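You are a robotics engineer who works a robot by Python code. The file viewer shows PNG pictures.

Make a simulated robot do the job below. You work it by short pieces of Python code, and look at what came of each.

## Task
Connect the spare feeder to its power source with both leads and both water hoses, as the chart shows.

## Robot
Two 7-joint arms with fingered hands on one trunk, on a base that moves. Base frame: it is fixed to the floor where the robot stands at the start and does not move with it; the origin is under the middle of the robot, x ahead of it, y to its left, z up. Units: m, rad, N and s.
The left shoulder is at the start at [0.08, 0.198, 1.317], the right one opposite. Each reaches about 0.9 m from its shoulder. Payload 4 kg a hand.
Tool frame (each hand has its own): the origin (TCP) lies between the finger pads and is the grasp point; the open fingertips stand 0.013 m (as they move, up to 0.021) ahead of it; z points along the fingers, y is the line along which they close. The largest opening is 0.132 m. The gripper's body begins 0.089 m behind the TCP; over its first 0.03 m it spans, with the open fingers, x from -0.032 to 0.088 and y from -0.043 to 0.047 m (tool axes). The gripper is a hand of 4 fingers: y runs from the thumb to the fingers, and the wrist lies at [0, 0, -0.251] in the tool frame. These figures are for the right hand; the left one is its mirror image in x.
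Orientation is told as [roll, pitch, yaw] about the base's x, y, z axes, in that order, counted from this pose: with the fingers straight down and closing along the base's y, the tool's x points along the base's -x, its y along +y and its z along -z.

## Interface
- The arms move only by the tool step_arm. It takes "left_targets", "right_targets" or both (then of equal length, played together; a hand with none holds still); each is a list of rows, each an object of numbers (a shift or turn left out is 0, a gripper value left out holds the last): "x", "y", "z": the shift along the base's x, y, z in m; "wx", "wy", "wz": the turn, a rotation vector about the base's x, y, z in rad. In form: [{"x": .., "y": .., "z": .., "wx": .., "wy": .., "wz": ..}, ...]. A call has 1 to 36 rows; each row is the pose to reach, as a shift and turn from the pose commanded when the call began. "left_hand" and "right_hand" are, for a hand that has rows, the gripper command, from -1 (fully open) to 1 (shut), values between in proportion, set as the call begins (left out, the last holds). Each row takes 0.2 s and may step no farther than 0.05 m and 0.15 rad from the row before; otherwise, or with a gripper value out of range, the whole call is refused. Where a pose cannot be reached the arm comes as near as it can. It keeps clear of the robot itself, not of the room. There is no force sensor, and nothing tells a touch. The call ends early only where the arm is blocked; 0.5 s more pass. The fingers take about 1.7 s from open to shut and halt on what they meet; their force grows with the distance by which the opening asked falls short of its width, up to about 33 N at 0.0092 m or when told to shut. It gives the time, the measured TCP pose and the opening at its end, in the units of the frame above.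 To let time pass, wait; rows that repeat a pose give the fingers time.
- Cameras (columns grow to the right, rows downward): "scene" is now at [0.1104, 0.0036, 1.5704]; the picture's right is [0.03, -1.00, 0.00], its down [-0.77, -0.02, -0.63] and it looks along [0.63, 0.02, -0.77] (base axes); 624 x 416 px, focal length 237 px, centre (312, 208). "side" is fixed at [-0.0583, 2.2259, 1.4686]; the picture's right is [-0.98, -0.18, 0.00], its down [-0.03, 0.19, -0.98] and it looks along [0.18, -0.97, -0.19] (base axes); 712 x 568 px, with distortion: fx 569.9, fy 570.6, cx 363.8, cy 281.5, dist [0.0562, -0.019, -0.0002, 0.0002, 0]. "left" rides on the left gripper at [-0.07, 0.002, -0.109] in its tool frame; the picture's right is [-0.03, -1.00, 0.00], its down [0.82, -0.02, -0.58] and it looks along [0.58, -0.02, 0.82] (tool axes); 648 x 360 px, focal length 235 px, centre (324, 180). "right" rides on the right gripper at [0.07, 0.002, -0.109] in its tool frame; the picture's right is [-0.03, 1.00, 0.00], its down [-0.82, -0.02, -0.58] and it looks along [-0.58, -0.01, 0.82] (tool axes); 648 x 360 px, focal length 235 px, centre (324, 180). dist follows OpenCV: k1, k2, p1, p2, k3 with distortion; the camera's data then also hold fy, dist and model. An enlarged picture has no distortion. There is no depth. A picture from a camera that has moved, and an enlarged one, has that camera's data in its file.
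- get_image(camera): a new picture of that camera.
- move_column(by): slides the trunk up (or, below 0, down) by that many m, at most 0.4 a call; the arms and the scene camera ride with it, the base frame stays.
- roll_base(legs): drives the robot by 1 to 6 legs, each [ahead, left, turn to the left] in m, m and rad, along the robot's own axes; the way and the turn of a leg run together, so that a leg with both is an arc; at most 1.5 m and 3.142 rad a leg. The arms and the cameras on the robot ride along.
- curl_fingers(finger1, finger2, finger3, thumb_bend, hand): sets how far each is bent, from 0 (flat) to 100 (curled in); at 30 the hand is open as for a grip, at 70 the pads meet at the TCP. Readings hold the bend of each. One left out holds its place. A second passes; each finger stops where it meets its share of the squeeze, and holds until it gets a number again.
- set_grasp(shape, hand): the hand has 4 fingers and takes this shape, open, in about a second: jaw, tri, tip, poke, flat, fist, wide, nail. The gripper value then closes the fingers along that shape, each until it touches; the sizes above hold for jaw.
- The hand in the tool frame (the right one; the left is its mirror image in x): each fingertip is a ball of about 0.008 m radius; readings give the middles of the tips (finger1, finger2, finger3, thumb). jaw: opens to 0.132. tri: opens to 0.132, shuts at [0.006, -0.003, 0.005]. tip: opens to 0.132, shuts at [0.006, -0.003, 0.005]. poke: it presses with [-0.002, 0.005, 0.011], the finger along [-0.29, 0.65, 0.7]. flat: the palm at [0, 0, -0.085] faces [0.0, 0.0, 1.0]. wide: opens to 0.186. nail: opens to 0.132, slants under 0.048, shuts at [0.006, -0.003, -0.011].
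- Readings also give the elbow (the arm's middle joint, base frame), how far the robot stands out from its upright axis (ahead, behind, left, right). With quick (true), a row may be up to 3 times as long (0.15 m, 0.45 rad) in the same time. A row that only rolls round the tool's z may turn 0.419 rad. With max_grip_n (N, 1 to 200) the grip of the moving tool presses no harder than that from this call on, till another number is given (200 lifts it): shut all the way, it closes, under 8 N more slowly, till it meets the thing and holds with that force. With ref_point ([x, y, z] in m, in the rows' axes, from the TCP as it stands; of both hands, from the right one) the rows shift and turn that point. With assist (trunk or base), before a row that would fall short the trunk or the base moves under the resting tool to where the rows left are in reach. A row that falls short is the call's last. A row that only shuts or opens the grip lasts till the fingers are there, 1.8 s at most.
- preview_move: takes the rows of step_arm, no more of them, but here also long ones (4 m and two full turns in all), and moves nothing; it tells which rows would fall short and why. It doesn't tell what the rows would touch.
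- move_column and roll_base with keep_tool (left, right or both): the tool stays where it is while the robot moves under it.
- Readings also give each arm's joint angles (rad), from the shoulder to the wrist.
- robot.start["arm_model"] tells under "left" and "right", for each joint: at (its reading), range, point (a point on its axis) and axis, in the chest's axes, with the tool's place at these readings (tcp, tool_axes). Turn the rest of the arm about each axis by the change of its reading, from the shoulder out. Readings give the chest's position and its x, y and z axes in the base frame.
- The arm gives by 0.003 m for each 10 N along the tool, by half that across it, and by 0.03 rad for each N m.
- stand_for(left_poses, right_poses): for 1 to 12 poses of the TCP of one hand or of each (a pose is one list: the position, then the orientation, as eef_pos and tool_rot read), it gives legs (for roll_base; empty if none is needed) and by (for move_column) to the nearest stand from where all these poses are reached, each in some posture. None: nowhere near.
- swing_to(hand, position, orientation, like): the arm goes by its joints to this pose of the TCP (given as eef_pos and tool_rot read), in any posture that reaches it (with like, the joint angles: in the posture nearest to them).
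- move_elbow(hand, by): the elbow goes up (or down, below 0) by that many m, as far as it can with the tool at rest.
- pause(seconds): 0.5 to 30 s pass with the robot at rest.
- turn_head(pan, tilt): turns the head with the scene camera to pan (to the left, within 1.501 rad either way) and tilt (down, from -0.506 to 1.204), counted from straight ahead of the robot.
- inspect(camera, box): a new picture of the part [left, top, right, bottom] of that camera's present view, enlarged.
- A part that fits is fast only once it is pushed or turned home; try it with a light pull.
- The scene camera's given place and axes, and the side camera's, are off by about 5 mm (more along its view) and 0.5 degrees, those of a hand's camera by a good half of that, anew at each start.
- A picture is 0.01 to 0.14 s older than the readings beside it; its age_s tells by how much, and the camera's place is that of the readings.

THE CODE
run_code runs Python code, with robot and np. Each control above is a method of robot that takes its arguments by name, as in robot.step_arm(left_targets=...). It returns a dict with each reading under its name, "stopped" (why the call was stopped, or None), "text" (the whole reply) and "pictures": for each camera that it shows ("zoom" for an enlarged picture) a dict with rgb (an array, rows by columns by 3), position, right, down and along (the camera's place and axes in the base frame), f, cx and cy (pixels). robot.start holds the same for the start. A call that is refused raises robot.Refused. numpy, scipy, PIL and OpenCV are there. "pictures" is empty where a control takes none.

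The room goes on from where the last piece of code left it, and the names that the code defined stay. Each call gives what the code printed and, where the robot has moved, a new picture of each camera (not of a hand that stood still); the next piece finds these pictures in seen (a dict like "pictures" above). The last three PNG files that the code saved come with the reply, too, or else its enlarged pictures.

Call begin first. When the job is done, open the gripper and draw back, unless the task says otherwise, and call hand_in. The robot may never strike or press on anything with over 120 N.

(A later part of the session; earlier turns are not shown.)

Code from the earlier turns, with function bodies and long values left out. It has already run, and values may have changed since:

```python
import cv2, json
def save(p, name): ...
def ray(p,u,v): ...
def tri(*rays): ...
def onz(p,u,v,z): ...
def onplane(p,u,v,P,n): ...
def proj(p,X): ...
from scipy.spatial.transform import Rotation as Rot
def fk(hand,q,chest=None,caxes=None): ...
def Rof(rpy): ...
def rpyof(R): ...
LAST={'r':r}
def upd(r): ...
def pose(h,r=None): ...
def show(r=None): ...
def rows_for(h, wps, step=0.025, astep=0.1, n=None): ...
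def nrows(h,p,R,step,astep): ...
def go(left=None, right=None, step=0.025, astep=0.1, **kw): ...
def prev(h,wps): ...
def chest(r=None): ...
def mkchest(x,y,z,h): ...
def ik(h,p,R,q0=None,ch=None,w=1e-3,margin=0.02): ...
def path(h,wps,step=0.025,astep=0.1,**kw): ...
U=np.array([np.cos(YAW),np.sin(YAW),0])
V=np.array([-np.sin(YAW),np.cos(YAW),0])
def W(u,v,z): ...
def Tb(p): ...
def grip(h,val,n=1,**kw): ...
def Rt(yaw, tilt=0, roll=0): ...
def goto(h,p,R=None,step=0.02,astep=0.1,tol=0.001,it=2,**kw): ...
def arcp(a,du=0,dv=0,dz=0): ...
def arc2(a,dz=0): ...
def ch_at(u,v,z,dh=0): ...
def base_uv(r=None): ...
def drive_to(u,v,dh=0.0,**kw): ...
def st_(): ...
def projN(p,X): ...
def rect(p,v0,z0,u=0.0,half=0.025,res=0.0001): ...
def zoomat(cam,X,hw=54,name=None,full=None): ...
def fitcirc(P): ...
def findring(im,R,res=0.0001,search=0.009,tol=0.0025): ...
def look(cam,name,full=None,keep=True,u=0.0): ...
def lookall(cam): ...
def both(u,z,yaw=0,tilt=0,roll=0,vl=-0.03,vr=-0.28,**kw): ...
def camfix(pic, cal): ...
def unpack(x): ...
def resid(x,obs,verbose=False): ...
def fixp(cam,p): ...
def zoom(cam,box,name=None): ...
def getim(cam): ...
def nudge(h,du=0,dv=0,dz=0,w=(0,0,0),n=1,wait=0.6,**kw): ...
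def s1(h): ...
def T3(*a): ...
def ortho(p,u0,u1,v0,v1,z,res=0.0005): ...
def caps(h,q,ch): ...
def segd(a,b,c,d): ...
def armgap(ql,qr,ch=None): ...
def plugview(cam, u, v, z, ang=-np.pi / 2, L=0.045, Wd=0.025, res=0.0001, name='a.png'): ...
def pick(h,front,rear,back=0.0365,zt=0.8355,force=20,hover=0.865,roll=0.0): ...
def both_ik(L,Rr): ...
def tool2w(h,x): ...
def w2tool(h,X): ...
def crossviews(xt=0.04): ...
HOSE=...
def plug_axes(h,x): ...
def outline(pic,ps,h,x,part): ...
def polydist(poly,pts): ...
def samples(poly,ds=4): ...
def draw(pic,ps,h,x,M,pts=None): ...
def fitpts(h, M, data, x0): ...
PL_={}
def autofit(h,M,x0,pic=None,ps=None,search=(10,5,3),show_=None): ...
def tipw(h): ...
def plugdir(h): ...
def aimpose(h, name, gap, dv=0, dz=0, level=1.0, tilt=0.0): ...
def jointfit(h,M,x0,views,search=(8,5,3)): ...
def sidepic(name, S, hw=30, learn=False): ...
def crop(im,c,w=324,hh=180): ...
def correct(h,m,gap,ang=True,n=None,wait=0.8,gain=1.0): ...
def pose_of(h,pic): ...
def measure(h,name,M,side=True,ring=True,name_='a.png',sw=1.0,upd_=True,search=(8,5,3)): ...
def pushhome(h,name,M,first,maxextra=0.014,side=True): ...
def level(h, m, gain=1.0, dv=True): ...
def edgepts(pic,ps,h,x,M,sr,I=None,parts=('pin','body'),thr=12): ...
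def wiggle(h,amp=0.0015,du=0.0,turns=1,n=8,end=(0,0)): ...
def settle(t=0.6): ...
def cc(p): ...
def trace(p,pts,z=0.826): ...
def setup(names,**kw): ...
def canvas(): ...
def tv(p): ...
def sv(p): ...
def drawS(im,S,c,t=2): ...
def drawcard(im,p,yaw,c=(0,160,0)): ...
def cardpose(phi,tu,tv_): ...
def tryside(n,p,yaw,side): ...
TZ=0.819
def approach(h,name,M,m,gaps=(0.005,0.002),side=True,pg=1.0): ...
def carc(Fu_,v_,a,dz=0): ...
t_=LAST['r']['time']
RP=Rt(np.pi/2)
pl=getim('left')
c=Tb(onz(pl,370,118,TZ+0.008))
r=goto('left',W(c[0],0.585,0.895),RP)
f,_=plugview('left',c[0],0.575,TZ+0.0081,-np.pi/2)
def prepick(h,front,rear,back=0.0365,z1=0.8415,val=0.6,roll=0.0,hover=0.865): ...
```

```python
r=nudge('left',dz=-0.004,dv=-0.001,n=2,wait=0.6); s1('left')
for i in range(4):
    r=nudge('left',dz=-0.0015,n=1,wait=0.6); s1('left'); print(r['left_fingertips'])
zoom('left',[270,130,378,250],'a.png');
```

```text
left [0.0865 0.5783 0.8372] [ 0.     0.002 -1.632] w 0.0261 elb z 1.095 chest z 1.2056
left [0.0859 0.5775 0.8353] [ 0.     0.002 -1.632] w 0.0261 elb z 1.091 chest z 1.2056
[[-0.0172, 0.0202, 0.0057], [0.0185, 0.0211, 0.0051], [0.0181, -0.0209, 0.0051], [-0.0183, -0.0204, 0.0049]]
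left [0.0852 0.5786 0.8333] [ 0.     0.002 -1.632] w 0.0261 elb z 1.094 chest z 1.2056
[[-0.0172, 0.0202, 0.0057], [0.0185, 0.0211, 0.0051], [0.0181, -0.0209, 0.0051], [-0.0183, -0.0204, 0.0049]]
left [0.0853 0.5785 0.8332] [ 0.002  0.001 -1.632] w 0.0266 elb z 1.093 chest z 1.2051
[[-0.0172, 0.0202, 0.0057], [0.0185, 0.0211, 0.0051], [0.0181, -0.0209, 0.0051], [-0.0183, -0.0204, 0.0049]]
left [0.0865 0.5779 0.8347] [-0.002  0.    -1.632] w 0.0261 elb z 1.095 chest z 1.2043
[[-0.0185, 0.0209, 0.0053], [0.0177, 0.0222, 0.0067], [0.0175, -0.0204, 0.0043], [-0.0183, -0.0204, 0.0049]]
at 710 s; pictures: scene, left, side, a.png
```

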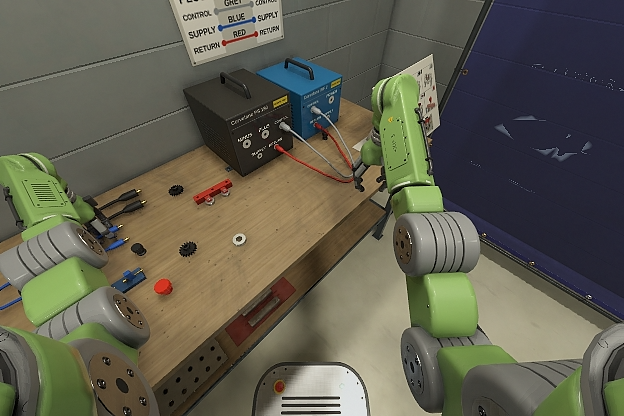

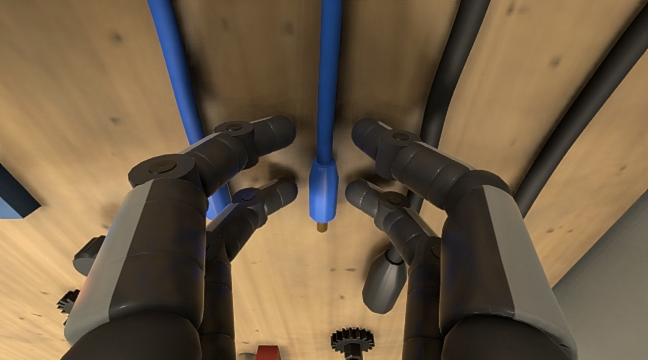

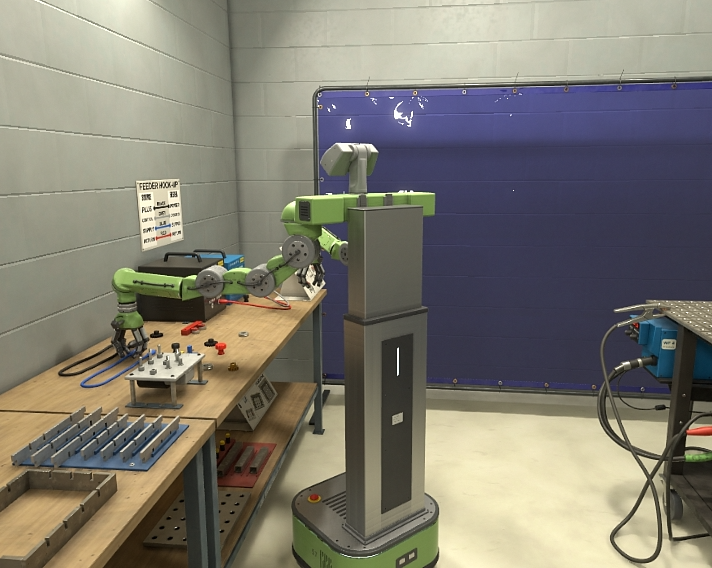

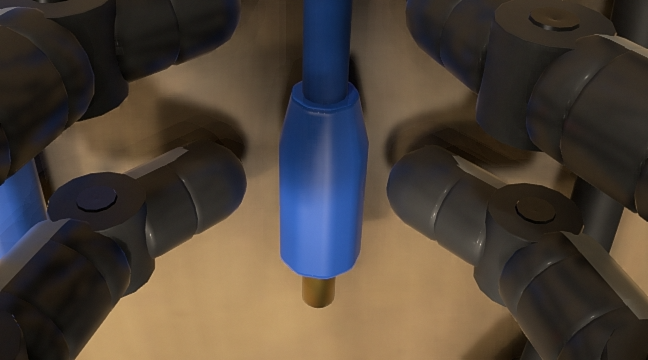

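```python
r=nudge('left',dz=0.0012,n=1,wait=0.5)
r=grip('left',1.0,max_grip_n=20); r=settle(0.8); s1('left'); print(r['left_fingertips'])
zoom('left',[270,130,378,250],'a.png')
r=nudge('left',dz=0.016,n=4,wait=0.8); s1('left'); print(r['left_fingertips'])
zoom('left',[270,130,378,250],'b.png');
zoomat('side',pose('left')[0],hw=20,name='c.png');
```

```text
left [0.0873 0.5777 0.8361] [ 0.009 -0.001 -1.633] w 0.0031 elb z 1.096 chest z 1.2046
[[-0.0175, 0.0125, 0.0062], [0.0179, 0.0152, 0.0053], [0.018, -0.0149, 0.0053], [-0.0184, -0.0089, 0.0069]]
left [0.0855 0.5781 0.8482] [ 0.     0.002 -1.622] w 0.0028 elb z 1.099 chest z 1.205
[[-0.0176, 0.012, 0.0059], [0.0179, 0.0131, 0.0054], [0.0181, -0.0132, 0.0036], [-0.0181, -0.0079, 0.0057]]
at 715 s; pictures: scene, left, side, a.png, b.png, c.png
```

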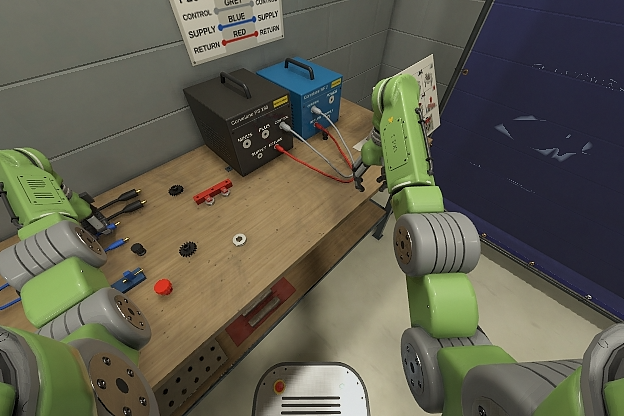

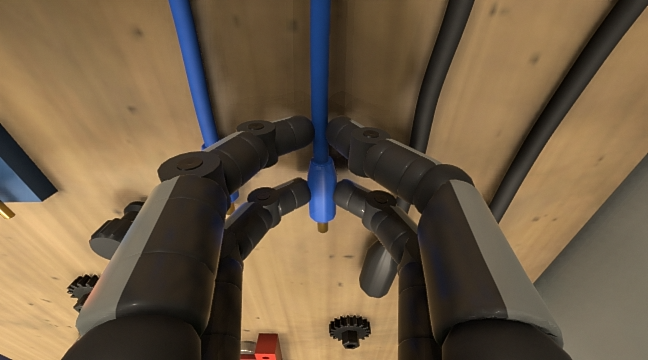

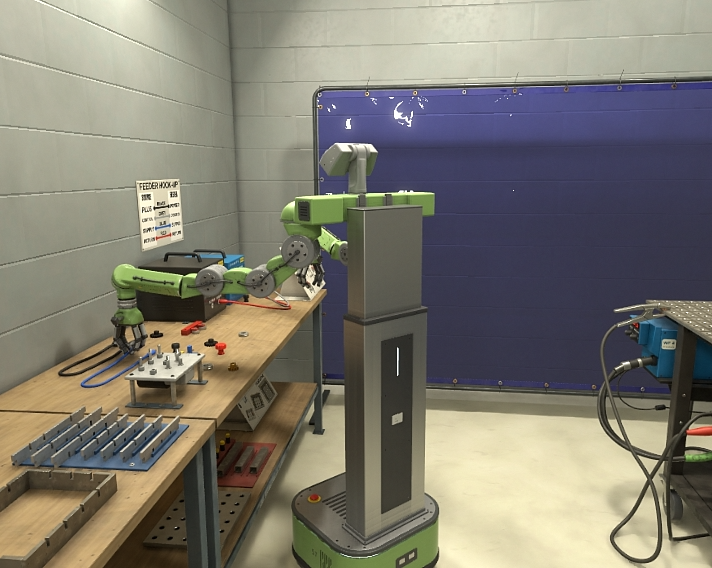

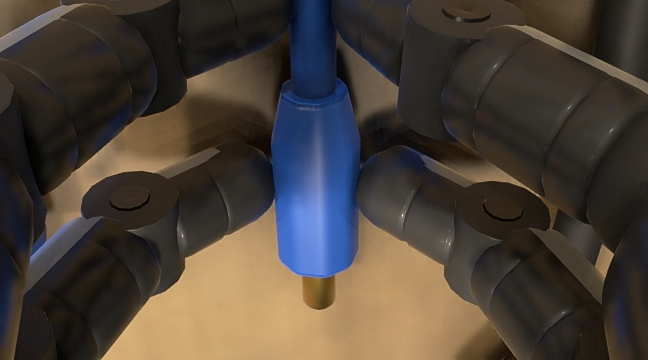

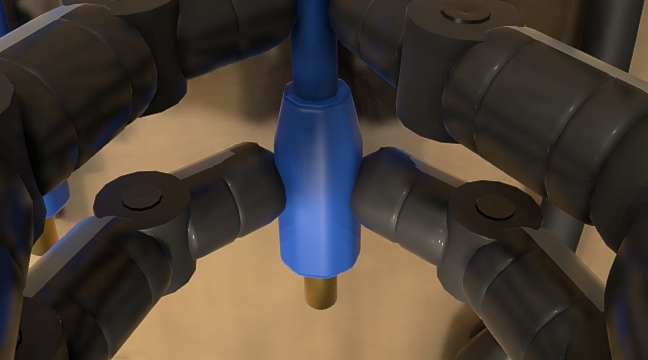

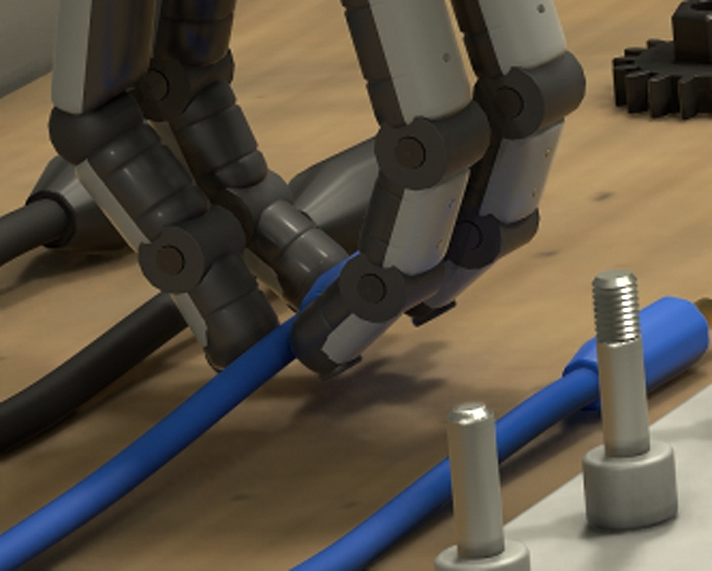

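```python
LA=(W(0.035,0.70,1.03),Rt(np.pi/2,0,-0.75))
for bv in (0.58,0.62,0.66,0.72):
  for cz in (1.2,1.26):
    ch=ch_at(-0.664,bv,cz)
    ql,e1,a1=ik('left',*LA,ch=ch,q0=[0,0.9,0.5,0.3,2.3,2.2,-0.8])
    out=[]
    for z in (0.834,0.90,0.97):
        qr,e2,a2=ik('right',W(0.021,0.579,z),Rt(-np.pi/2),ch=ch,q0=[0.2,0.9,0.5,0.3,2.3,2.2,2.2]); out.append((round(e2,4),armgap(ql,qr,ch)[0]))
    print(bv,cz,round(e1,4),ql.round(2),qr.round(2),out)
ch=chest(); print(ik('left',*LA))
```

```text
0.58 1.2 0.0077 [ 0.15  1.33 -0.21  0.9   2.84  2.66 -0.9 ] [-0.31  1.32  0.19  0.29  2.32  2.27  2.63] [(np.float64(0.0006), (np.float64(0.044), 'tips', 'fore')), (np.float64(0.0), (np.float64(0.007), 'tips', 'cam')), (np.float64(0.0), (np.float64(0.028), 'tips', 'cam'))]
0.58 1.26 0.0177 [ 0.14  1.21 -0.21  0.97  2.84  2.6  -0.9 ] [-0.31  1.24  0.15  0.33  2.41  2.13  2.72] [(np.float64(0.0087), (np.float64(0.049), 'tips', 'fore')), (np.float64(0.0002), (np.float64(0.01), 'tips', 'cam')), (np.float64(0.0), (np.float64(0.025), 'tips', 'cam'))]
0.62 1.2 0.0114 [ 0.08  1.3  -0.21  0.98  2.84  2.64 -0.82] [-0.25  1.18  0.39  0.28  2.27  2.35  2.52] [(np.float64(0.0), (np.float64(0.044), 'tips', 'fore')), (np.float64(0.0), (np.float64(0.008), 'tips', 'cam')), (np.float64(0.0), (np.float64(0.028), 'tips', 'cam'))]
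0.62 1.26 0.0211 [ 0.08  1.19 -0.21  1.04  2.84  2.59 -0.81] [-0.25  1.09  0.34  0.34  2.35  2.22  2.61] [(np.float64(0.0021), (np.float64(0.046), 'tips', 'fore')), (np.float64(0.0), (np.float64(0.012), 'tips', 'cam')), (np.float64(0.0), (np.float64(0.026), 'tips', 'cam'))]
0.66 1.2 0.016 [ 0.02  1.28 -0.21  1.03  2.84  2.62 -0.73] [-0.19  1.09  0.51  0.27  2.24  2.39  2.43] [(np.float64(0.0), (np.float64(0.045), 'tips', 'fore')), (np.float64(0.0), (np.float64(0.01), 'tips', 'cam')), (np.float64(0.0), (np.float64(0.027), 'tips', 'cam'))]
0.66 1.26 0.0252 [ 0.01  1.17 -0.21  1.08  2.84  2.56 -0.73] [-0.19  1.    0.45  0.35  2.32  2.27  2.51] [(np.float64(0.0), (np.float64(0.046), 'tips', 'fore')), (np.float64(0.0), (np.float64(0.015), 'tips', 'cam')), (np.float64(0.0), (np.float64(0.026), 'tips', 'cam'))]
0.72 1.2 0.0236 [-0.09  1.27 -0.21  1.08  2.84  2.55 -0.59] [-0.09  1.02  0.63  0.24  2.22  2.42  2.31] [(np.float64(0.0), (np.float64(0.047), 'tips', 'fore')), (np.float64(0.0), (np.float64(0.014), 'tips', 'cam')), (np.float64(0.0), (np.float64(0.028), 'tips', 'cam'))]
0.72 1.26 0.032 [-0.1   1.17 -0.21  1.12  2.84  2.49 -0.59] [-0.09  0.92  0.55  0.35  2.3   2.3   2.39] [(np.float64(0.0), (np.float64(0.049), 'tips', 'fore')), (np.float64(0.0), (np.float64(0.02), 'tips', 'cam')), (np.float64(0.0), (np.float64(0.027), 'tips', 'cam'))]
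(array([ 1.2772,  1.3379,  0.2999,  0.0551,  2.757 ,  2.6471, -1.3964]), np.float64(6.700553369540835e-06), np.float64(3.276211434616061e-05))
at 715 s; pictures: none, as the robot has not moved
```

```python
for (lu,lv,lz,ro) in [(0.0,0.75,1.03,-0.5),(-0.01,0.76,1.04,-0.6),(0.01,0.76,1.0,-0.4),(0.02,0.76,0.99,-0.3)]:
  LA=(W(lu,lv,lz),Rt(np.pi/2,0,ro))
  for bv in (0.62,0.66):
    cz=1.21
    ch=ch_at(-0.664,bv,cz)
    ql,e1,a1=ik('left',*LA,ch=ch,q0=[0,0.9,0.5,0.3,2.3,2.2,-0.8])
    out=[]
    for z in (0.834,0.90,0.97):
        qr,e2,a2=ik('right',W(0.021,0.579,z),Rt(-np.pi/2),ch=ch,q0=[0.2,0.9,0.5,0.3,2.3,2.2,2.2]); out.append((float(round(e2,4)),float(armgap(ql,qr,ch)[0][0])))
    q2,e3,a3=ik('left',*LA)
    print(lu,lv,lz,ro,bv,round(e1,4),ql.round(2),out,'now',round(e3,4),q2.round(2))
```

```text
0.0 0.75 1.03 -0.5 0.62 0.0 [ 0.09  0.9   0.79  0.3   2.62  2.6  -0.93] [(0.0, 0.083), (0.0, 0.052), (0.0, 0.066)] now 0.0046 [ 1.3   1.09  0.71  0.05  2.36  2.84 -1.61]
0.0 0.75 1.03 -0.5 0.66 0.0 [ 0.02  0.88  0.76  0.36  2.64  2.58 -0.85] [(0.0, 0.083), (0.0, 0.052), (0.0, 0.066)] now 0.0046 [ 1.3   1.09  0.71  0.05  2.36  2.84 -1.61]
-0.01 0.76 1.04 -0.6 0.62 0.0 [ 0.15  0.85  0.84  0.3   2.69  2.66 -0.98] [(0.0, 0.1), (0.0, 0.067), (0.0, 0.073)] now 0.0153 [ 1.35  1.26  0.46  0.05  2.44  2.84 -1.65]
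-0.01 0.76 1.04 -0.6 0.66 0.0 [ 0.08  0.82  0.82  0.39  2.71  2.64 -0.88] [(0.0, 0.1), (0.0, 0.067), (0.0, 0.073)] now 0.0153 [ 1.35  1.26  0.46  0.05  2.44  2.84 -1.65]
0.01 0.76 1.0 -0.4 0.62 0.0 [ 0.07  0.92  0.71  0.31  2.58  2.51 -0.91] [(0.0, 0.07), (0.0, 0.058), (0.0, 0.091)] now 0.0 [ 1.28  1.05  0.72  0.06  2.42  2.65 -1.47]
0.01 0.76 1.0 -0.4 0.66 0.0 [ 0.    0.91  0.69  0.35  2.59  2.5  -0.83] [(0.0, 0.07), (0.0, 0.058), (0.0, 0.091)] now 0.0 [ 1.28  1.05  0.72  0.06  2.42  2.65 -1.47]
0.02 0.76 0.99 -0.3 0.62 0.0 [ 0.03  0.99  0.63  0.29  2.52  2.45 -0.87] [(0.0, 0.063), (0.0, 0.06), (0.0, 0.089)] now 0.0 [ 1.24  1.03  0.74  0.06  2.42  2.54 -1.38]
0.02 0.76 0.99 -0.3 0.66 0.0 [-0.04  0.99  0.61  0.32  2.53  2.43 -0.79] [(0.0, 0.063), (0.0, 0.06), (0.0, 0.089)] now 0.0 [ 1.24  1.03  0.74  0.06  2.42  2.54 -1.38]
at 715 s; pictures: none, as the robot has not moved
```

```python
LA=(W(0.02,0.745,1.01),Rt(np.pi/2,0,-0.4))
r=path('left',[(W(0.083,0.59,0.90),Rt(np.pi/2,0,-0.15)),(W(0.07,0.64,0.98),Rt(np.pi/2,0,-0.35)),LA],step=0.015,astep=0.06); r=settle(0.8); st_(); print(r['left_fingertips'])
zoom('left',[270,130,378,250],'a.png')
zoomat('side',W(0.03,0.7,0.9),hw=70,name='b.png');
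```

```text
left uvz [0.0198 0.7451 1.0096] rotvec(u,v,z) [-0.314 -0.316 -1.551] w 0.0028 q [1.25, 1.101, 0.679, 0.091, 2.358, 2.738, -1.508] elbow [-0.253  0.709  1.187]
right uvz [-0.4203 -0.0585  0.9601] rotvec(u,v,z) [-0.003 -0.001 -0.786] w 0.0396 q [-0.044, 0.442, 1.466, 0.047, 2.122, 2.546, 0.599] elbow [-0.637  0.141  1.13 ]
base [-0.724  0.484 -0.779] chest z 1.1933 t 720.2
[[-0.0176, 0.012, 0.0059], [0.0179, 0.0131, 0.0054], [0.0181, -0.0132, 0.0036], [-0.0181, -0.0079, 0.0057]]
at 720 s; pictures: scene, left, side, a.png, b.png
```

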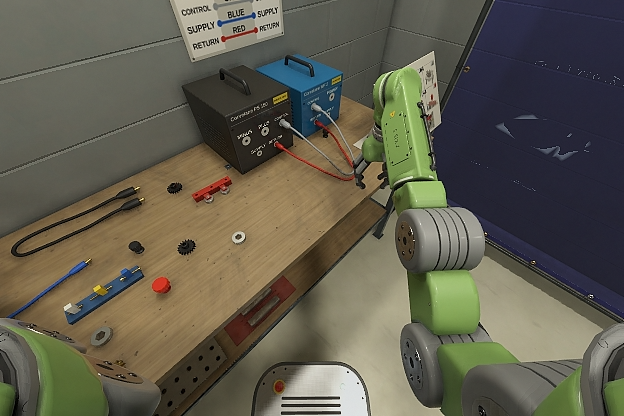

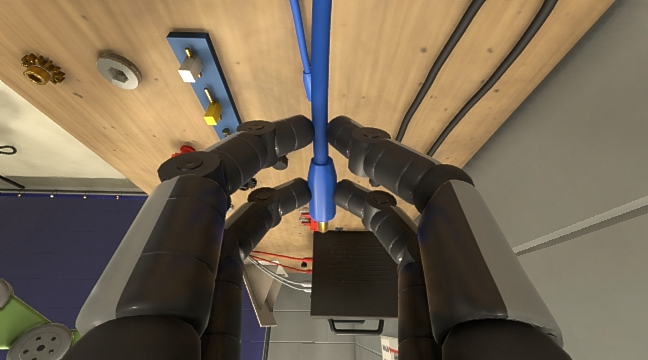

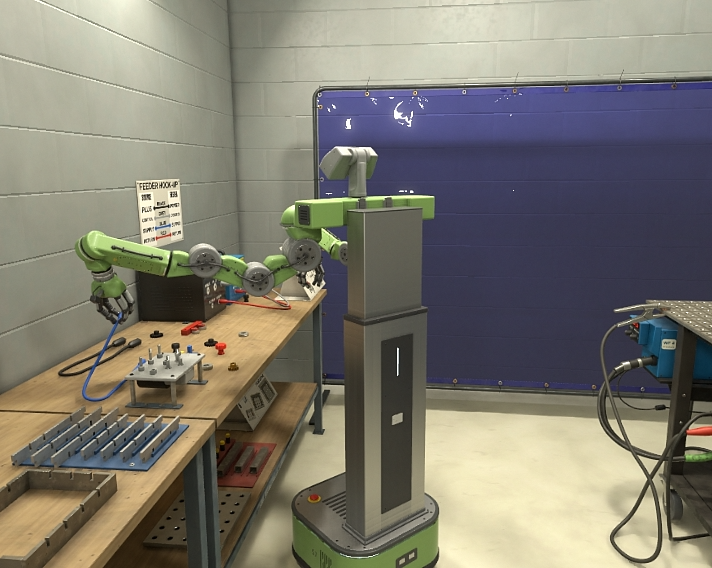

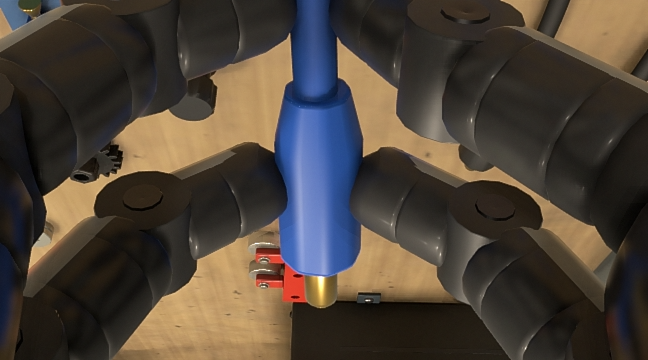

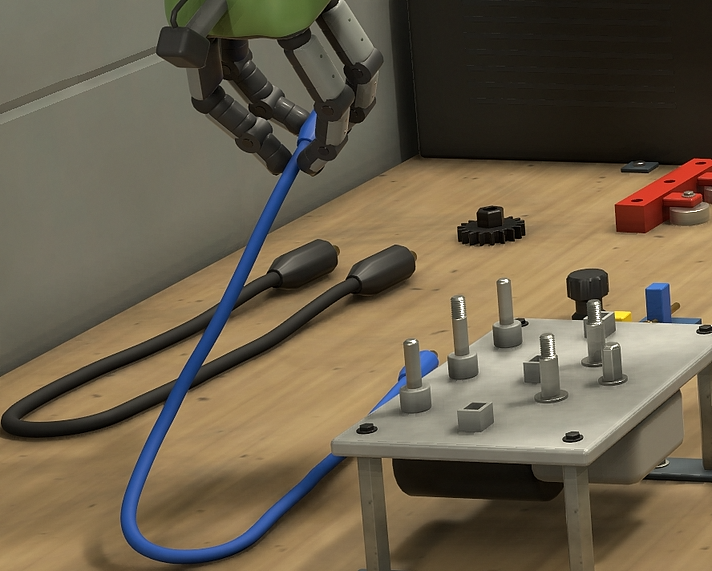

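```python
r=drive_to(-0.666,0.66,0.0,keep_tool='left'); print(r.get('stopped')); st_()
zoomat('side',W(0.03,0.7,0.9),hw=70,name='b.png');
```

```text
base [-0.7213  0.6248 -0.167 ]
None
left uvz [0.0164 0.7479 1.0094] rotvec(u,v,z) [-0.309 -0.317 -1.543] w 0.003 q [0.225, 1.236, 0.272, 0.45, 2.566, 2.527, -0.902] elbow [-0.284  0.828  1.163]
right uvz [-0.1612  0.3558  0.9609] rotvec(u,v,z) [-0.002 -0.003 -0.167] w 0.0396 q [-0.045, 0.436, 1.477, 0.045, 2.119, 2.548, 0.597] elbow [-0.462  0.39   1.133]
base [-0.7213  0.6248 -0.167 ] chest z 1.1941 t 726.8
at 727 s; pictures: scene, right, left, side, b.png
```

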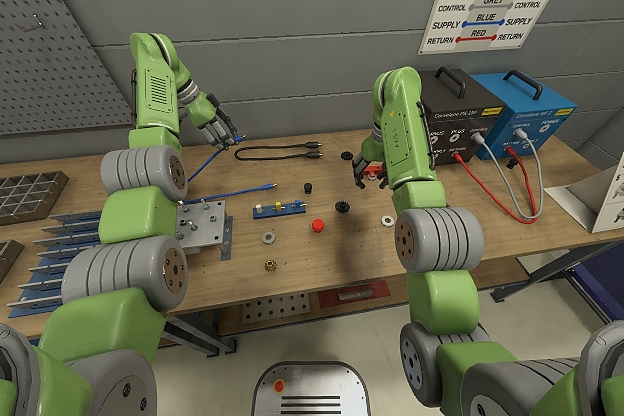

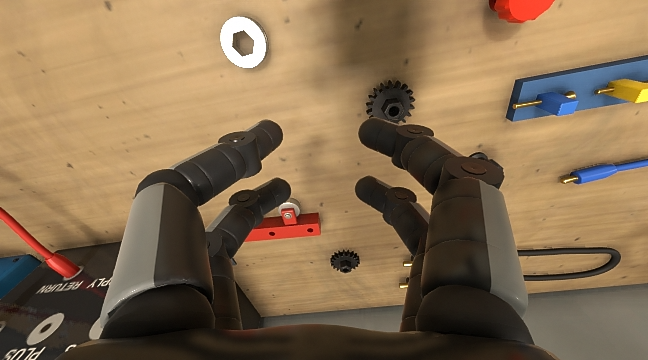

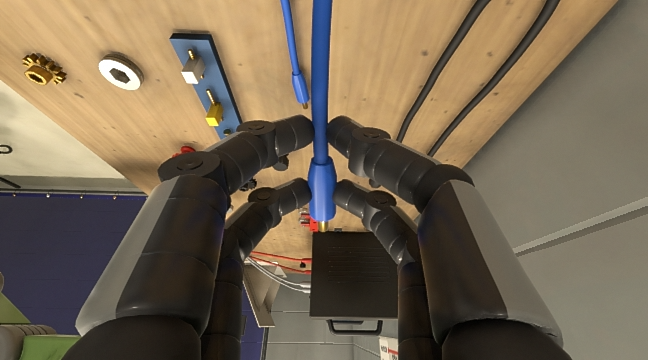

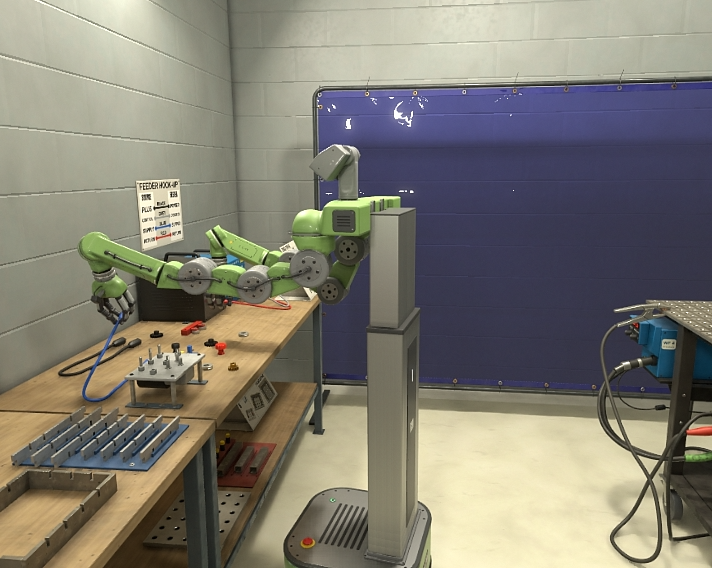

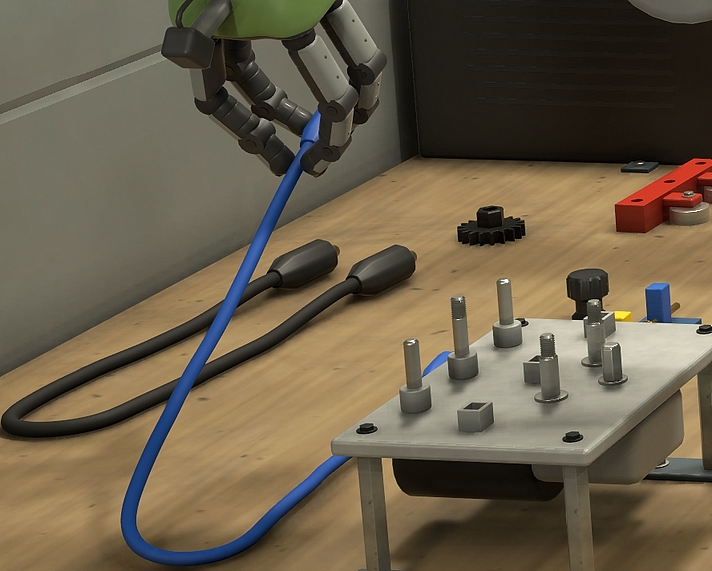

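```python
r=drive_to(-0.672,0.66,base_uv()[2],keep_tool='left'); print(r['text'][:200])
r=drive_to(base_uv()[0],base_uv()[1],0.0,keep_tool='left'); st_()
pl=getim('left'); save(pl,'a.png')
ps=getim('scene'); zoomat('scene',W(0,0.68,0.83),hw=70,name='b.png');
```

```text
base [-0.6731  0.6584 -0.168 ]
time: 729.9
left_eef_pos: [1.0026, 0.646, 1.0111]
left_tool_rot: [-0.004, 0.399, 1.641]
left_gripper_width: 0.003
left_shape: jaw
left_bend: [67.0, 68.0, 67.0, 70.0]
left_fingertips: [[-0.0176, 0.012,
base [-0.6719  0.6565 -0.002 ]
left uvz [0.0165 0.7457 1.0095] rotvec(u,v,z) [-0.313 -0.314 -1.539] w 0.003 q [-0.028, 1.079, 0.424, 0.538, 2.491, 2.63, -0.869] elbow [-0.276  0.849  1.137]
right uvz [-0.0744  0.4885  0.9593] rotvec(u,v,z) [ 0.    -0.004  0.002] w 0.0396 q [-0.045, 0.436, 1.477, 0.045, 2.119, 2.548, 0.597] elbow [-0.376  0.474  1.135]
base [-0.6719  0.6565 -0.002 ] chest z 1.1931 t 733.0
at 733 s; pictures: scene, right, side, a.png, b.png
```

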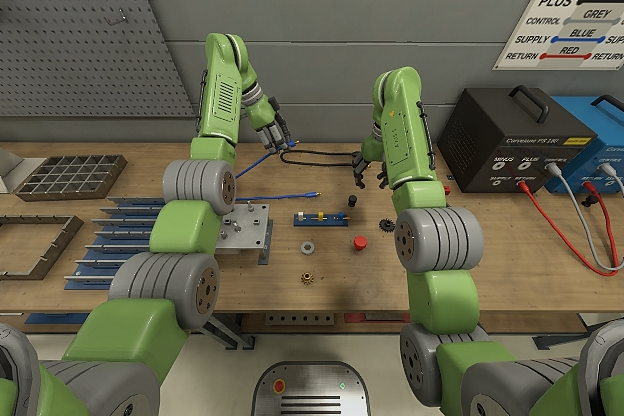

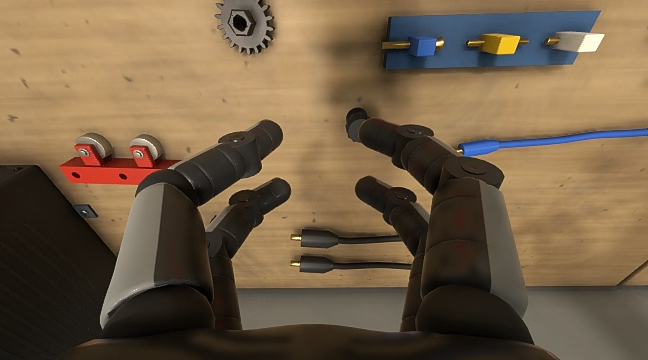

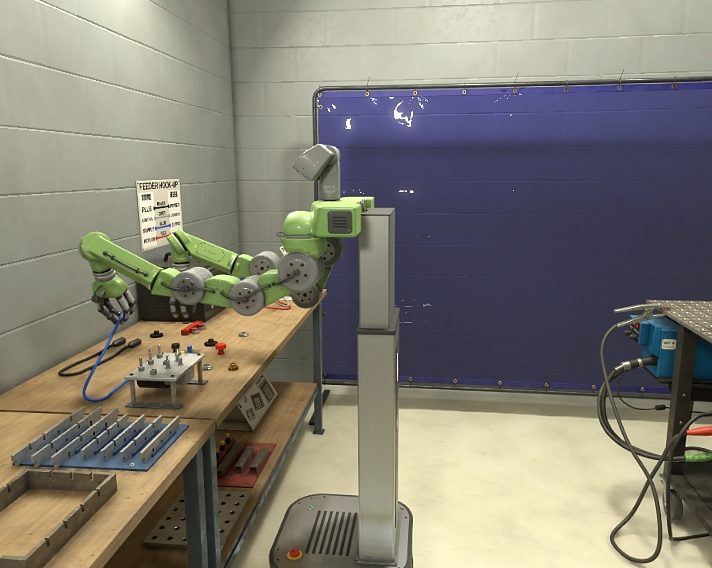

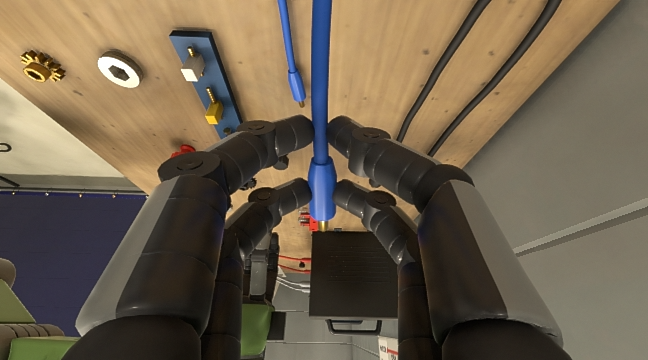

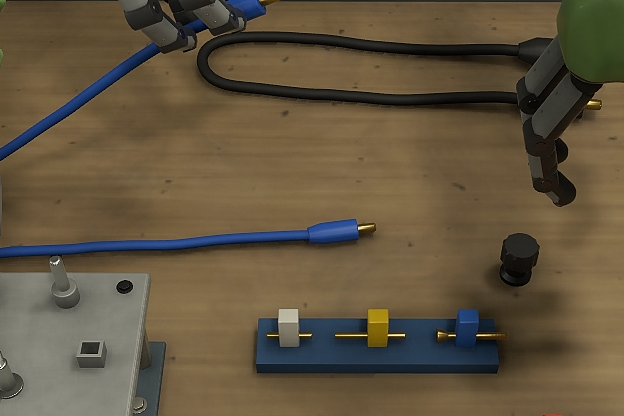

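```python
pl=getim('left'); print(Tb(onz(pl,301,105,TZ+0.008)),Tb(onz(pl,293,72,TZ+0.008)))
for (lu,lv,lz,ro) in [(0.0,0.81,1.07,-0.6),(0.0,0.82,1.06,-0.6),(0.01,0.82,1.06,-0.5)]:
  LA=(W(lu,lv,lz),Rt(np.pi/2,0,ro))
  for bv in (0.6565,0.72,0.76):
    cz=1.21
    ch=ch_at(-0.672,bv,cz)
    ql,e1,a1=ik('left',*LA,ch=ch)
    out=[]
    for (v_,z) in ((0.68,0.834),(0.68,0.89),(0.62,0.93)):
        qr,e2,a2=ik('right',W(-0.008,v_,z),Rt(-np.pi/2+0.08),ch=ch,q0=[0.2,0.9,0.5,0.3,2.3,2.2,2.2]); out.append((float(round(e2,4)),float(round(qr[6],2)),float(armgap(ql,qr,ch)[0][0])))
    print(lu,lv,lz,ro,bv,round(e1,4),ql.round(2),out)
```

```text
[-0.0104  0.628   0.827 ] [-0.0175  0.6762  0.827 ]
0.0 0.81 1.07 -0.6 0.6565 0.0 [ 0.16  1.06  0.55  0.42  2.59  2.79 -1.08] [(0.0, 2.79, 0.043), (0.0, 2.68, 0.045), (0.0, 2.46, 0.072)]
0.0 0.81 1.07 -0.6 0.72 0.0 [ 0.06  1.03  0.5   0.57  2.62  2.76 -0.93] [(0.0, 2.62, 0.043), (0.0, 2.51, 0.045), (0.0, 2.32, 0.072)]
0.0 0.81 1.07 -0.6 0.76 0.0 [-0.01  1.04  0.45  0.63  2.66  2.7  -0.81] [(0.0, 2.52, 0.043), (0.0, 2.42, 0.045), (0.0, 2.25, 0.072)]
0.0 0.82 1.06 -0.6 0.6565 0.0 [ 0.18  1.05  0.54  0.43  2.59  2.78 -1.1 ] [(0.0, 2.79, 0.054), (0.0, 2.68, 0.044), (0.0, 2.46, 0.08)]
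0.0 0.82 1.06 -0.6 0.72 0.0 [ 0.08  1.01  0.5   0.57  2.62  2.75 -0.94] [(0.0, 2.62, 0.054), (0.0, 2.51, 0.044), (0.0, 2.32, 0.08)]
0.0 0.82 1.06 -0.6 0.76 0.0 [ 0.01  1.02  0.46  0.64  2.67  2.7  -0.83] [(0.0, 2.52, 0.054), (0.0, 2.42, 0.044), (0.0, 2.25, 0.08)]
0.01 0.82 1.06 -0.5 0.6565 0.0 [ 0.14  1.14  0.48  0.4   2.52  2.73 -1.07] [(0.0, 2.79, 0.054), (0.0, 2.68, 0.044), (0.0, 2.46, 0.08)]
0.01 0.82 1.06 -0.5 0.72 0.0 [ 0.04  1.1   0.46  0.5   2.55  2.71 -0.94] [(0.0, 2.62, 0.053), (0.0, 2.51, 0.044), (0.0, 2.32, 0.08)]
0.01 0.82 1.06 -0.5 0.76 0.0 [-0.03  1.11  0.41  0.56  2.58  2.66 -0.84] [(0.0, 2.52, 0.053), (0.0, 2.42, 0.044), (0.0, 2.25, 0.08)]
at 733 s; pictures: none, as the robot has not moved
```

```python
LA=(W(0.02,0.805,1.06),Rt(np.pi/2,0,-0.55))
r=path('left',[LA],step=0.012,astep=0.05); r=settle(0.6)
r=drive_to(-0.672,0.72,0.0,keep_tool='left')
r=path('right',[(W(-0.02,0.58,0.94),Rt(-np.pi/2+0.08))],step=0.02,astep=0.12); r=settle(0.6); st_()
zoomat('scene',W(0,0.72,0.83),hw=80,name='b.png');
```

```text
base [-0.672   0.7231  0.01  ]
left uvz [0.0188 0.8054 1.0611] rotvec(u,v,z) [-0.43  -0.429 -1.527] w 0.0012 q [0.017, 1.171, 0.356, 0.536, 2.641, 2.653, -0.857] elbow [-0.271  0.929  1.164]
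right uvz [-0.0204  0.5819  0.9414] rotvec(u,v,z) [-0.009 -0.    -1.49 ] w 0.0396 q [-0.093, 0.703, 0.846, 0.433, 2.054, 2.621, 2.079] elbow [-0.319  0.555  1.107]
base [-0.672   0.7231  0.01  ] chest z 1.2024 t 743.9
at 744 s; pictures: scene, right, left, side, b.png
```

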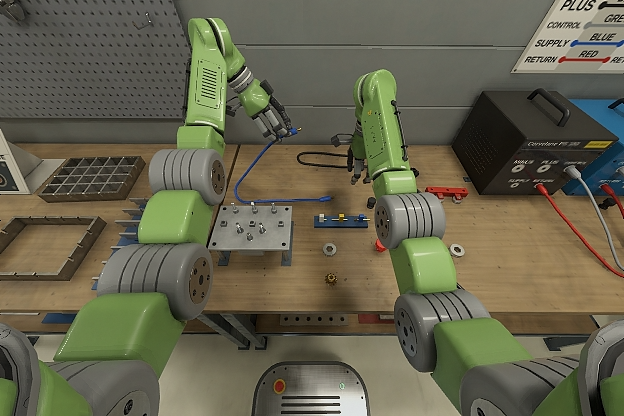

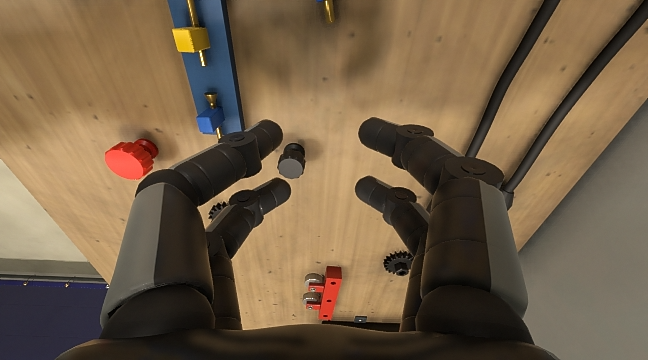

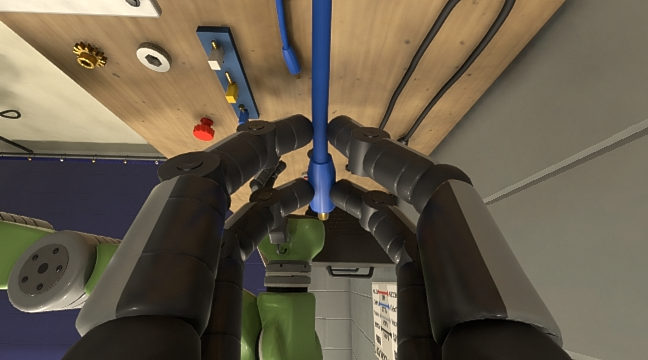

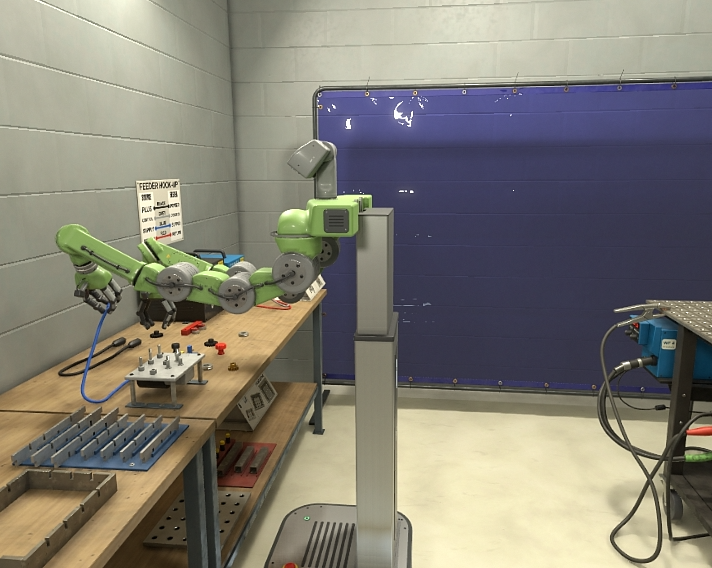

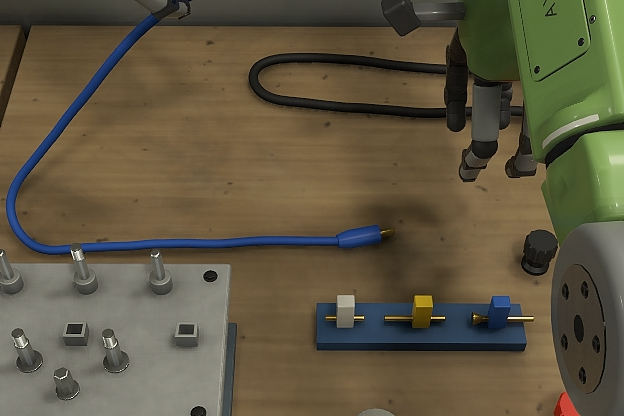

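```python
print(LAST['r']['left_fingertips'])
zoom('left',[264,110,384,240],'a.png')
zoomat('side',pose('left')[0],hw=22,name='b.png')
zoomat('scene',pose('left')[0],hw=26,name='c.png');
```

```text
[[-0.0174, 0.0134, 0.0058], [0.0176, 0.0127, 0.0049], [0.0185, -0.0117, 0.0056], [-0.0178, -0.009, 0.0073]]
at 744 s; pictures: a.png, b.png, c.png
```

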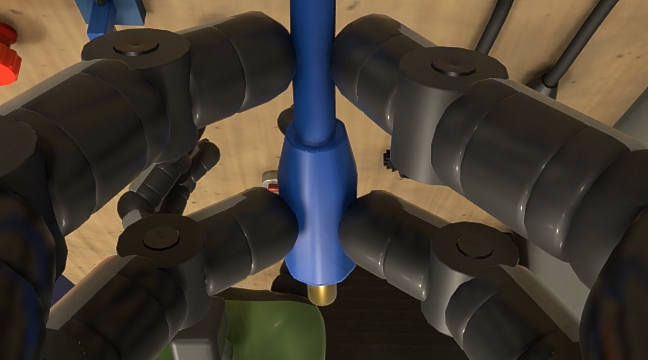

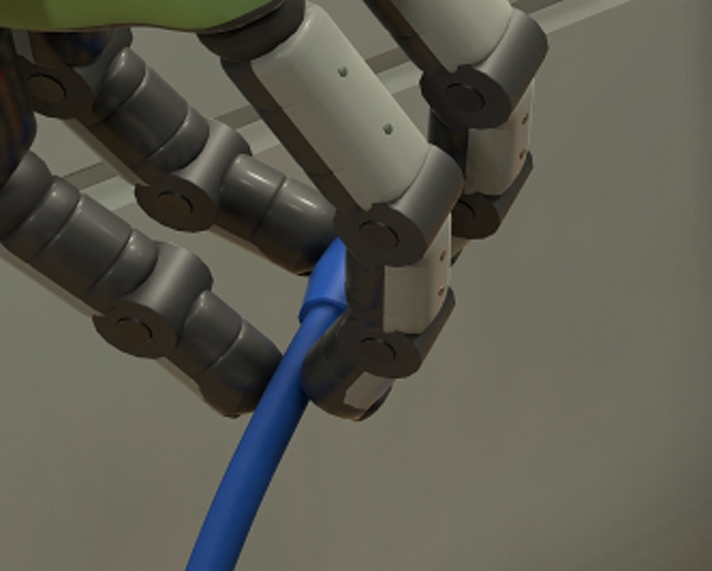

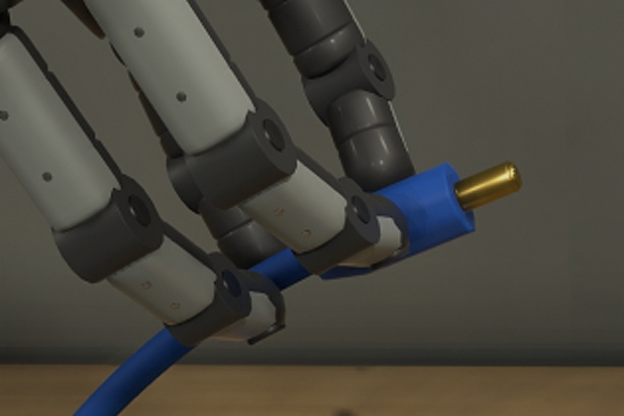

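```python
print(LAST['r']['left_bend'])
r=upd(robot.curl_fingers(finger2=63,finger3=63,hand='left')); r=settle(0.8); print(r['left_bend'],r['left_fingertips'])
zoom('left',[264,110,384,240],'a.png')
zoomat('scene',pose('left')[0],hw=26,name='c.png');
```

```text
[67.0, 68.0, 68.0, 70.0]
[67.0, 63.0, 63.0, 70.0] [[-0.0174, 0.0134, 0.0058], [0.0187, 0.0197, 0.0053], [0.018, -0.0192, 0.0046], [-0.0183, -0.0076, 0.0063]]
at 746 s; pictures: scene, left, side, a.png, c.png
```

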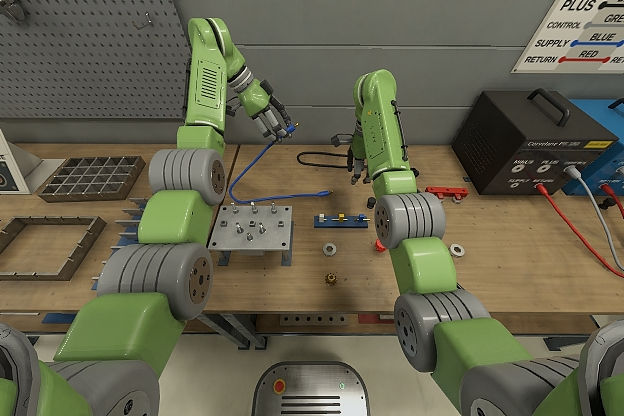

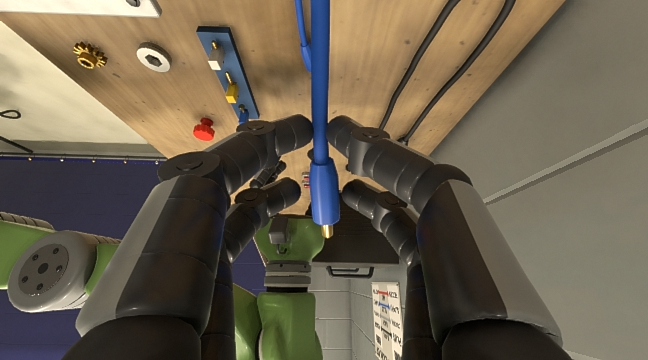

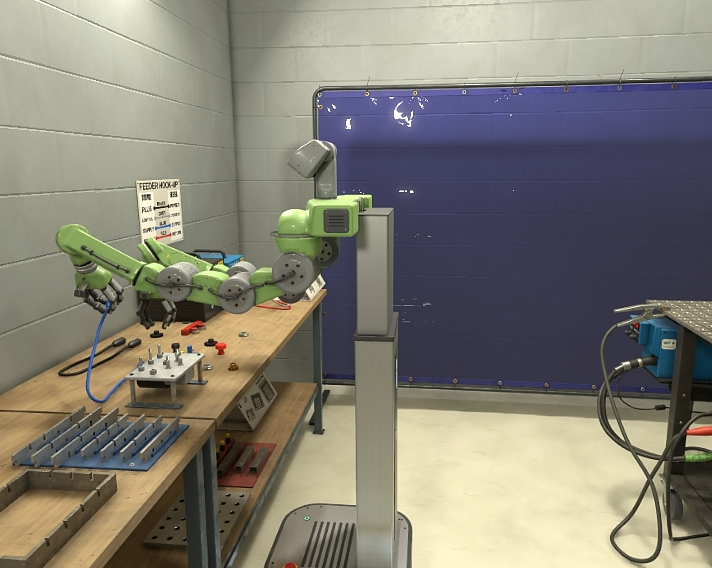

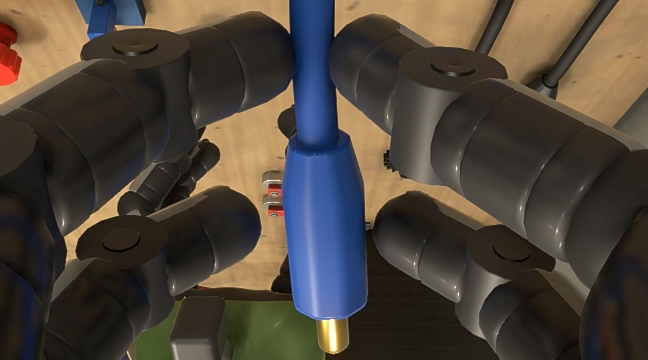

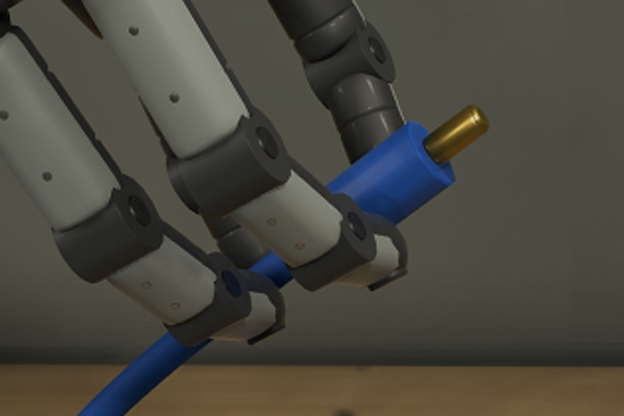

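```python
HOSE['col']=lambda c: c[2]>1.4*c[0]
def inhand(h,M,x0,cam2='scene',hw=26,name='a.png',search=(14,8,5,3),w2=1.0):
    pic=zoom(h,[264,145,384,265]); ps=pose_of(h,pic)
    views=[(pic,ps,1.0)]
    if cam2:
        p2=zoomat(cam2,ps[0],hw=hw,full=getim(cam2)); views.append((p2,ps,w2))
    x,ims=jointfit(h,M,x0,views,search)
    o=[cv2.resize(im,(int(im.shape[1]*360/im.shape[0]),360)) for im in ims]; save(np.hstack(o),name); print(h,'plug',x); return x
x=inhand('left',HOSE,np.array([0.051,0,-0.002,0,-0.12]),cam2=None)
```

```text
left plug [ 0.0495 -0.0045  0.0009 -0.0938 -0.0458]
at 746 s; pictures: a.png
```

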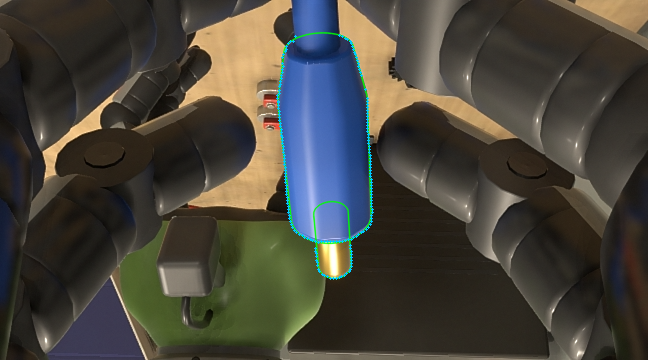

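```python
r=grip('left',1.0,max_grip_n=20); r=settle(1.0); print(r['left_bend'],r['left_fingertips'])
x=inhand('left',HOSE,x,cam2=None); PL_['left']=x
zoomat('scene',pose('left')[0],hw=26,name='c.png');
```

```text
[67.0, 72.0, 72.0, 70.0] [[-0.0183, 0.0127, 0.006], [0.0174, 0.0056, 0.0015], [0.0184, -0.005, 0.0027], [-0.0182, -0.0075, 0.0066]]
left plug [ 0.0439 -0.0031 -0.0079 -0.0843  0.127 ]
at 747 s; pictures: scene, left, side, a.png, c.png
```

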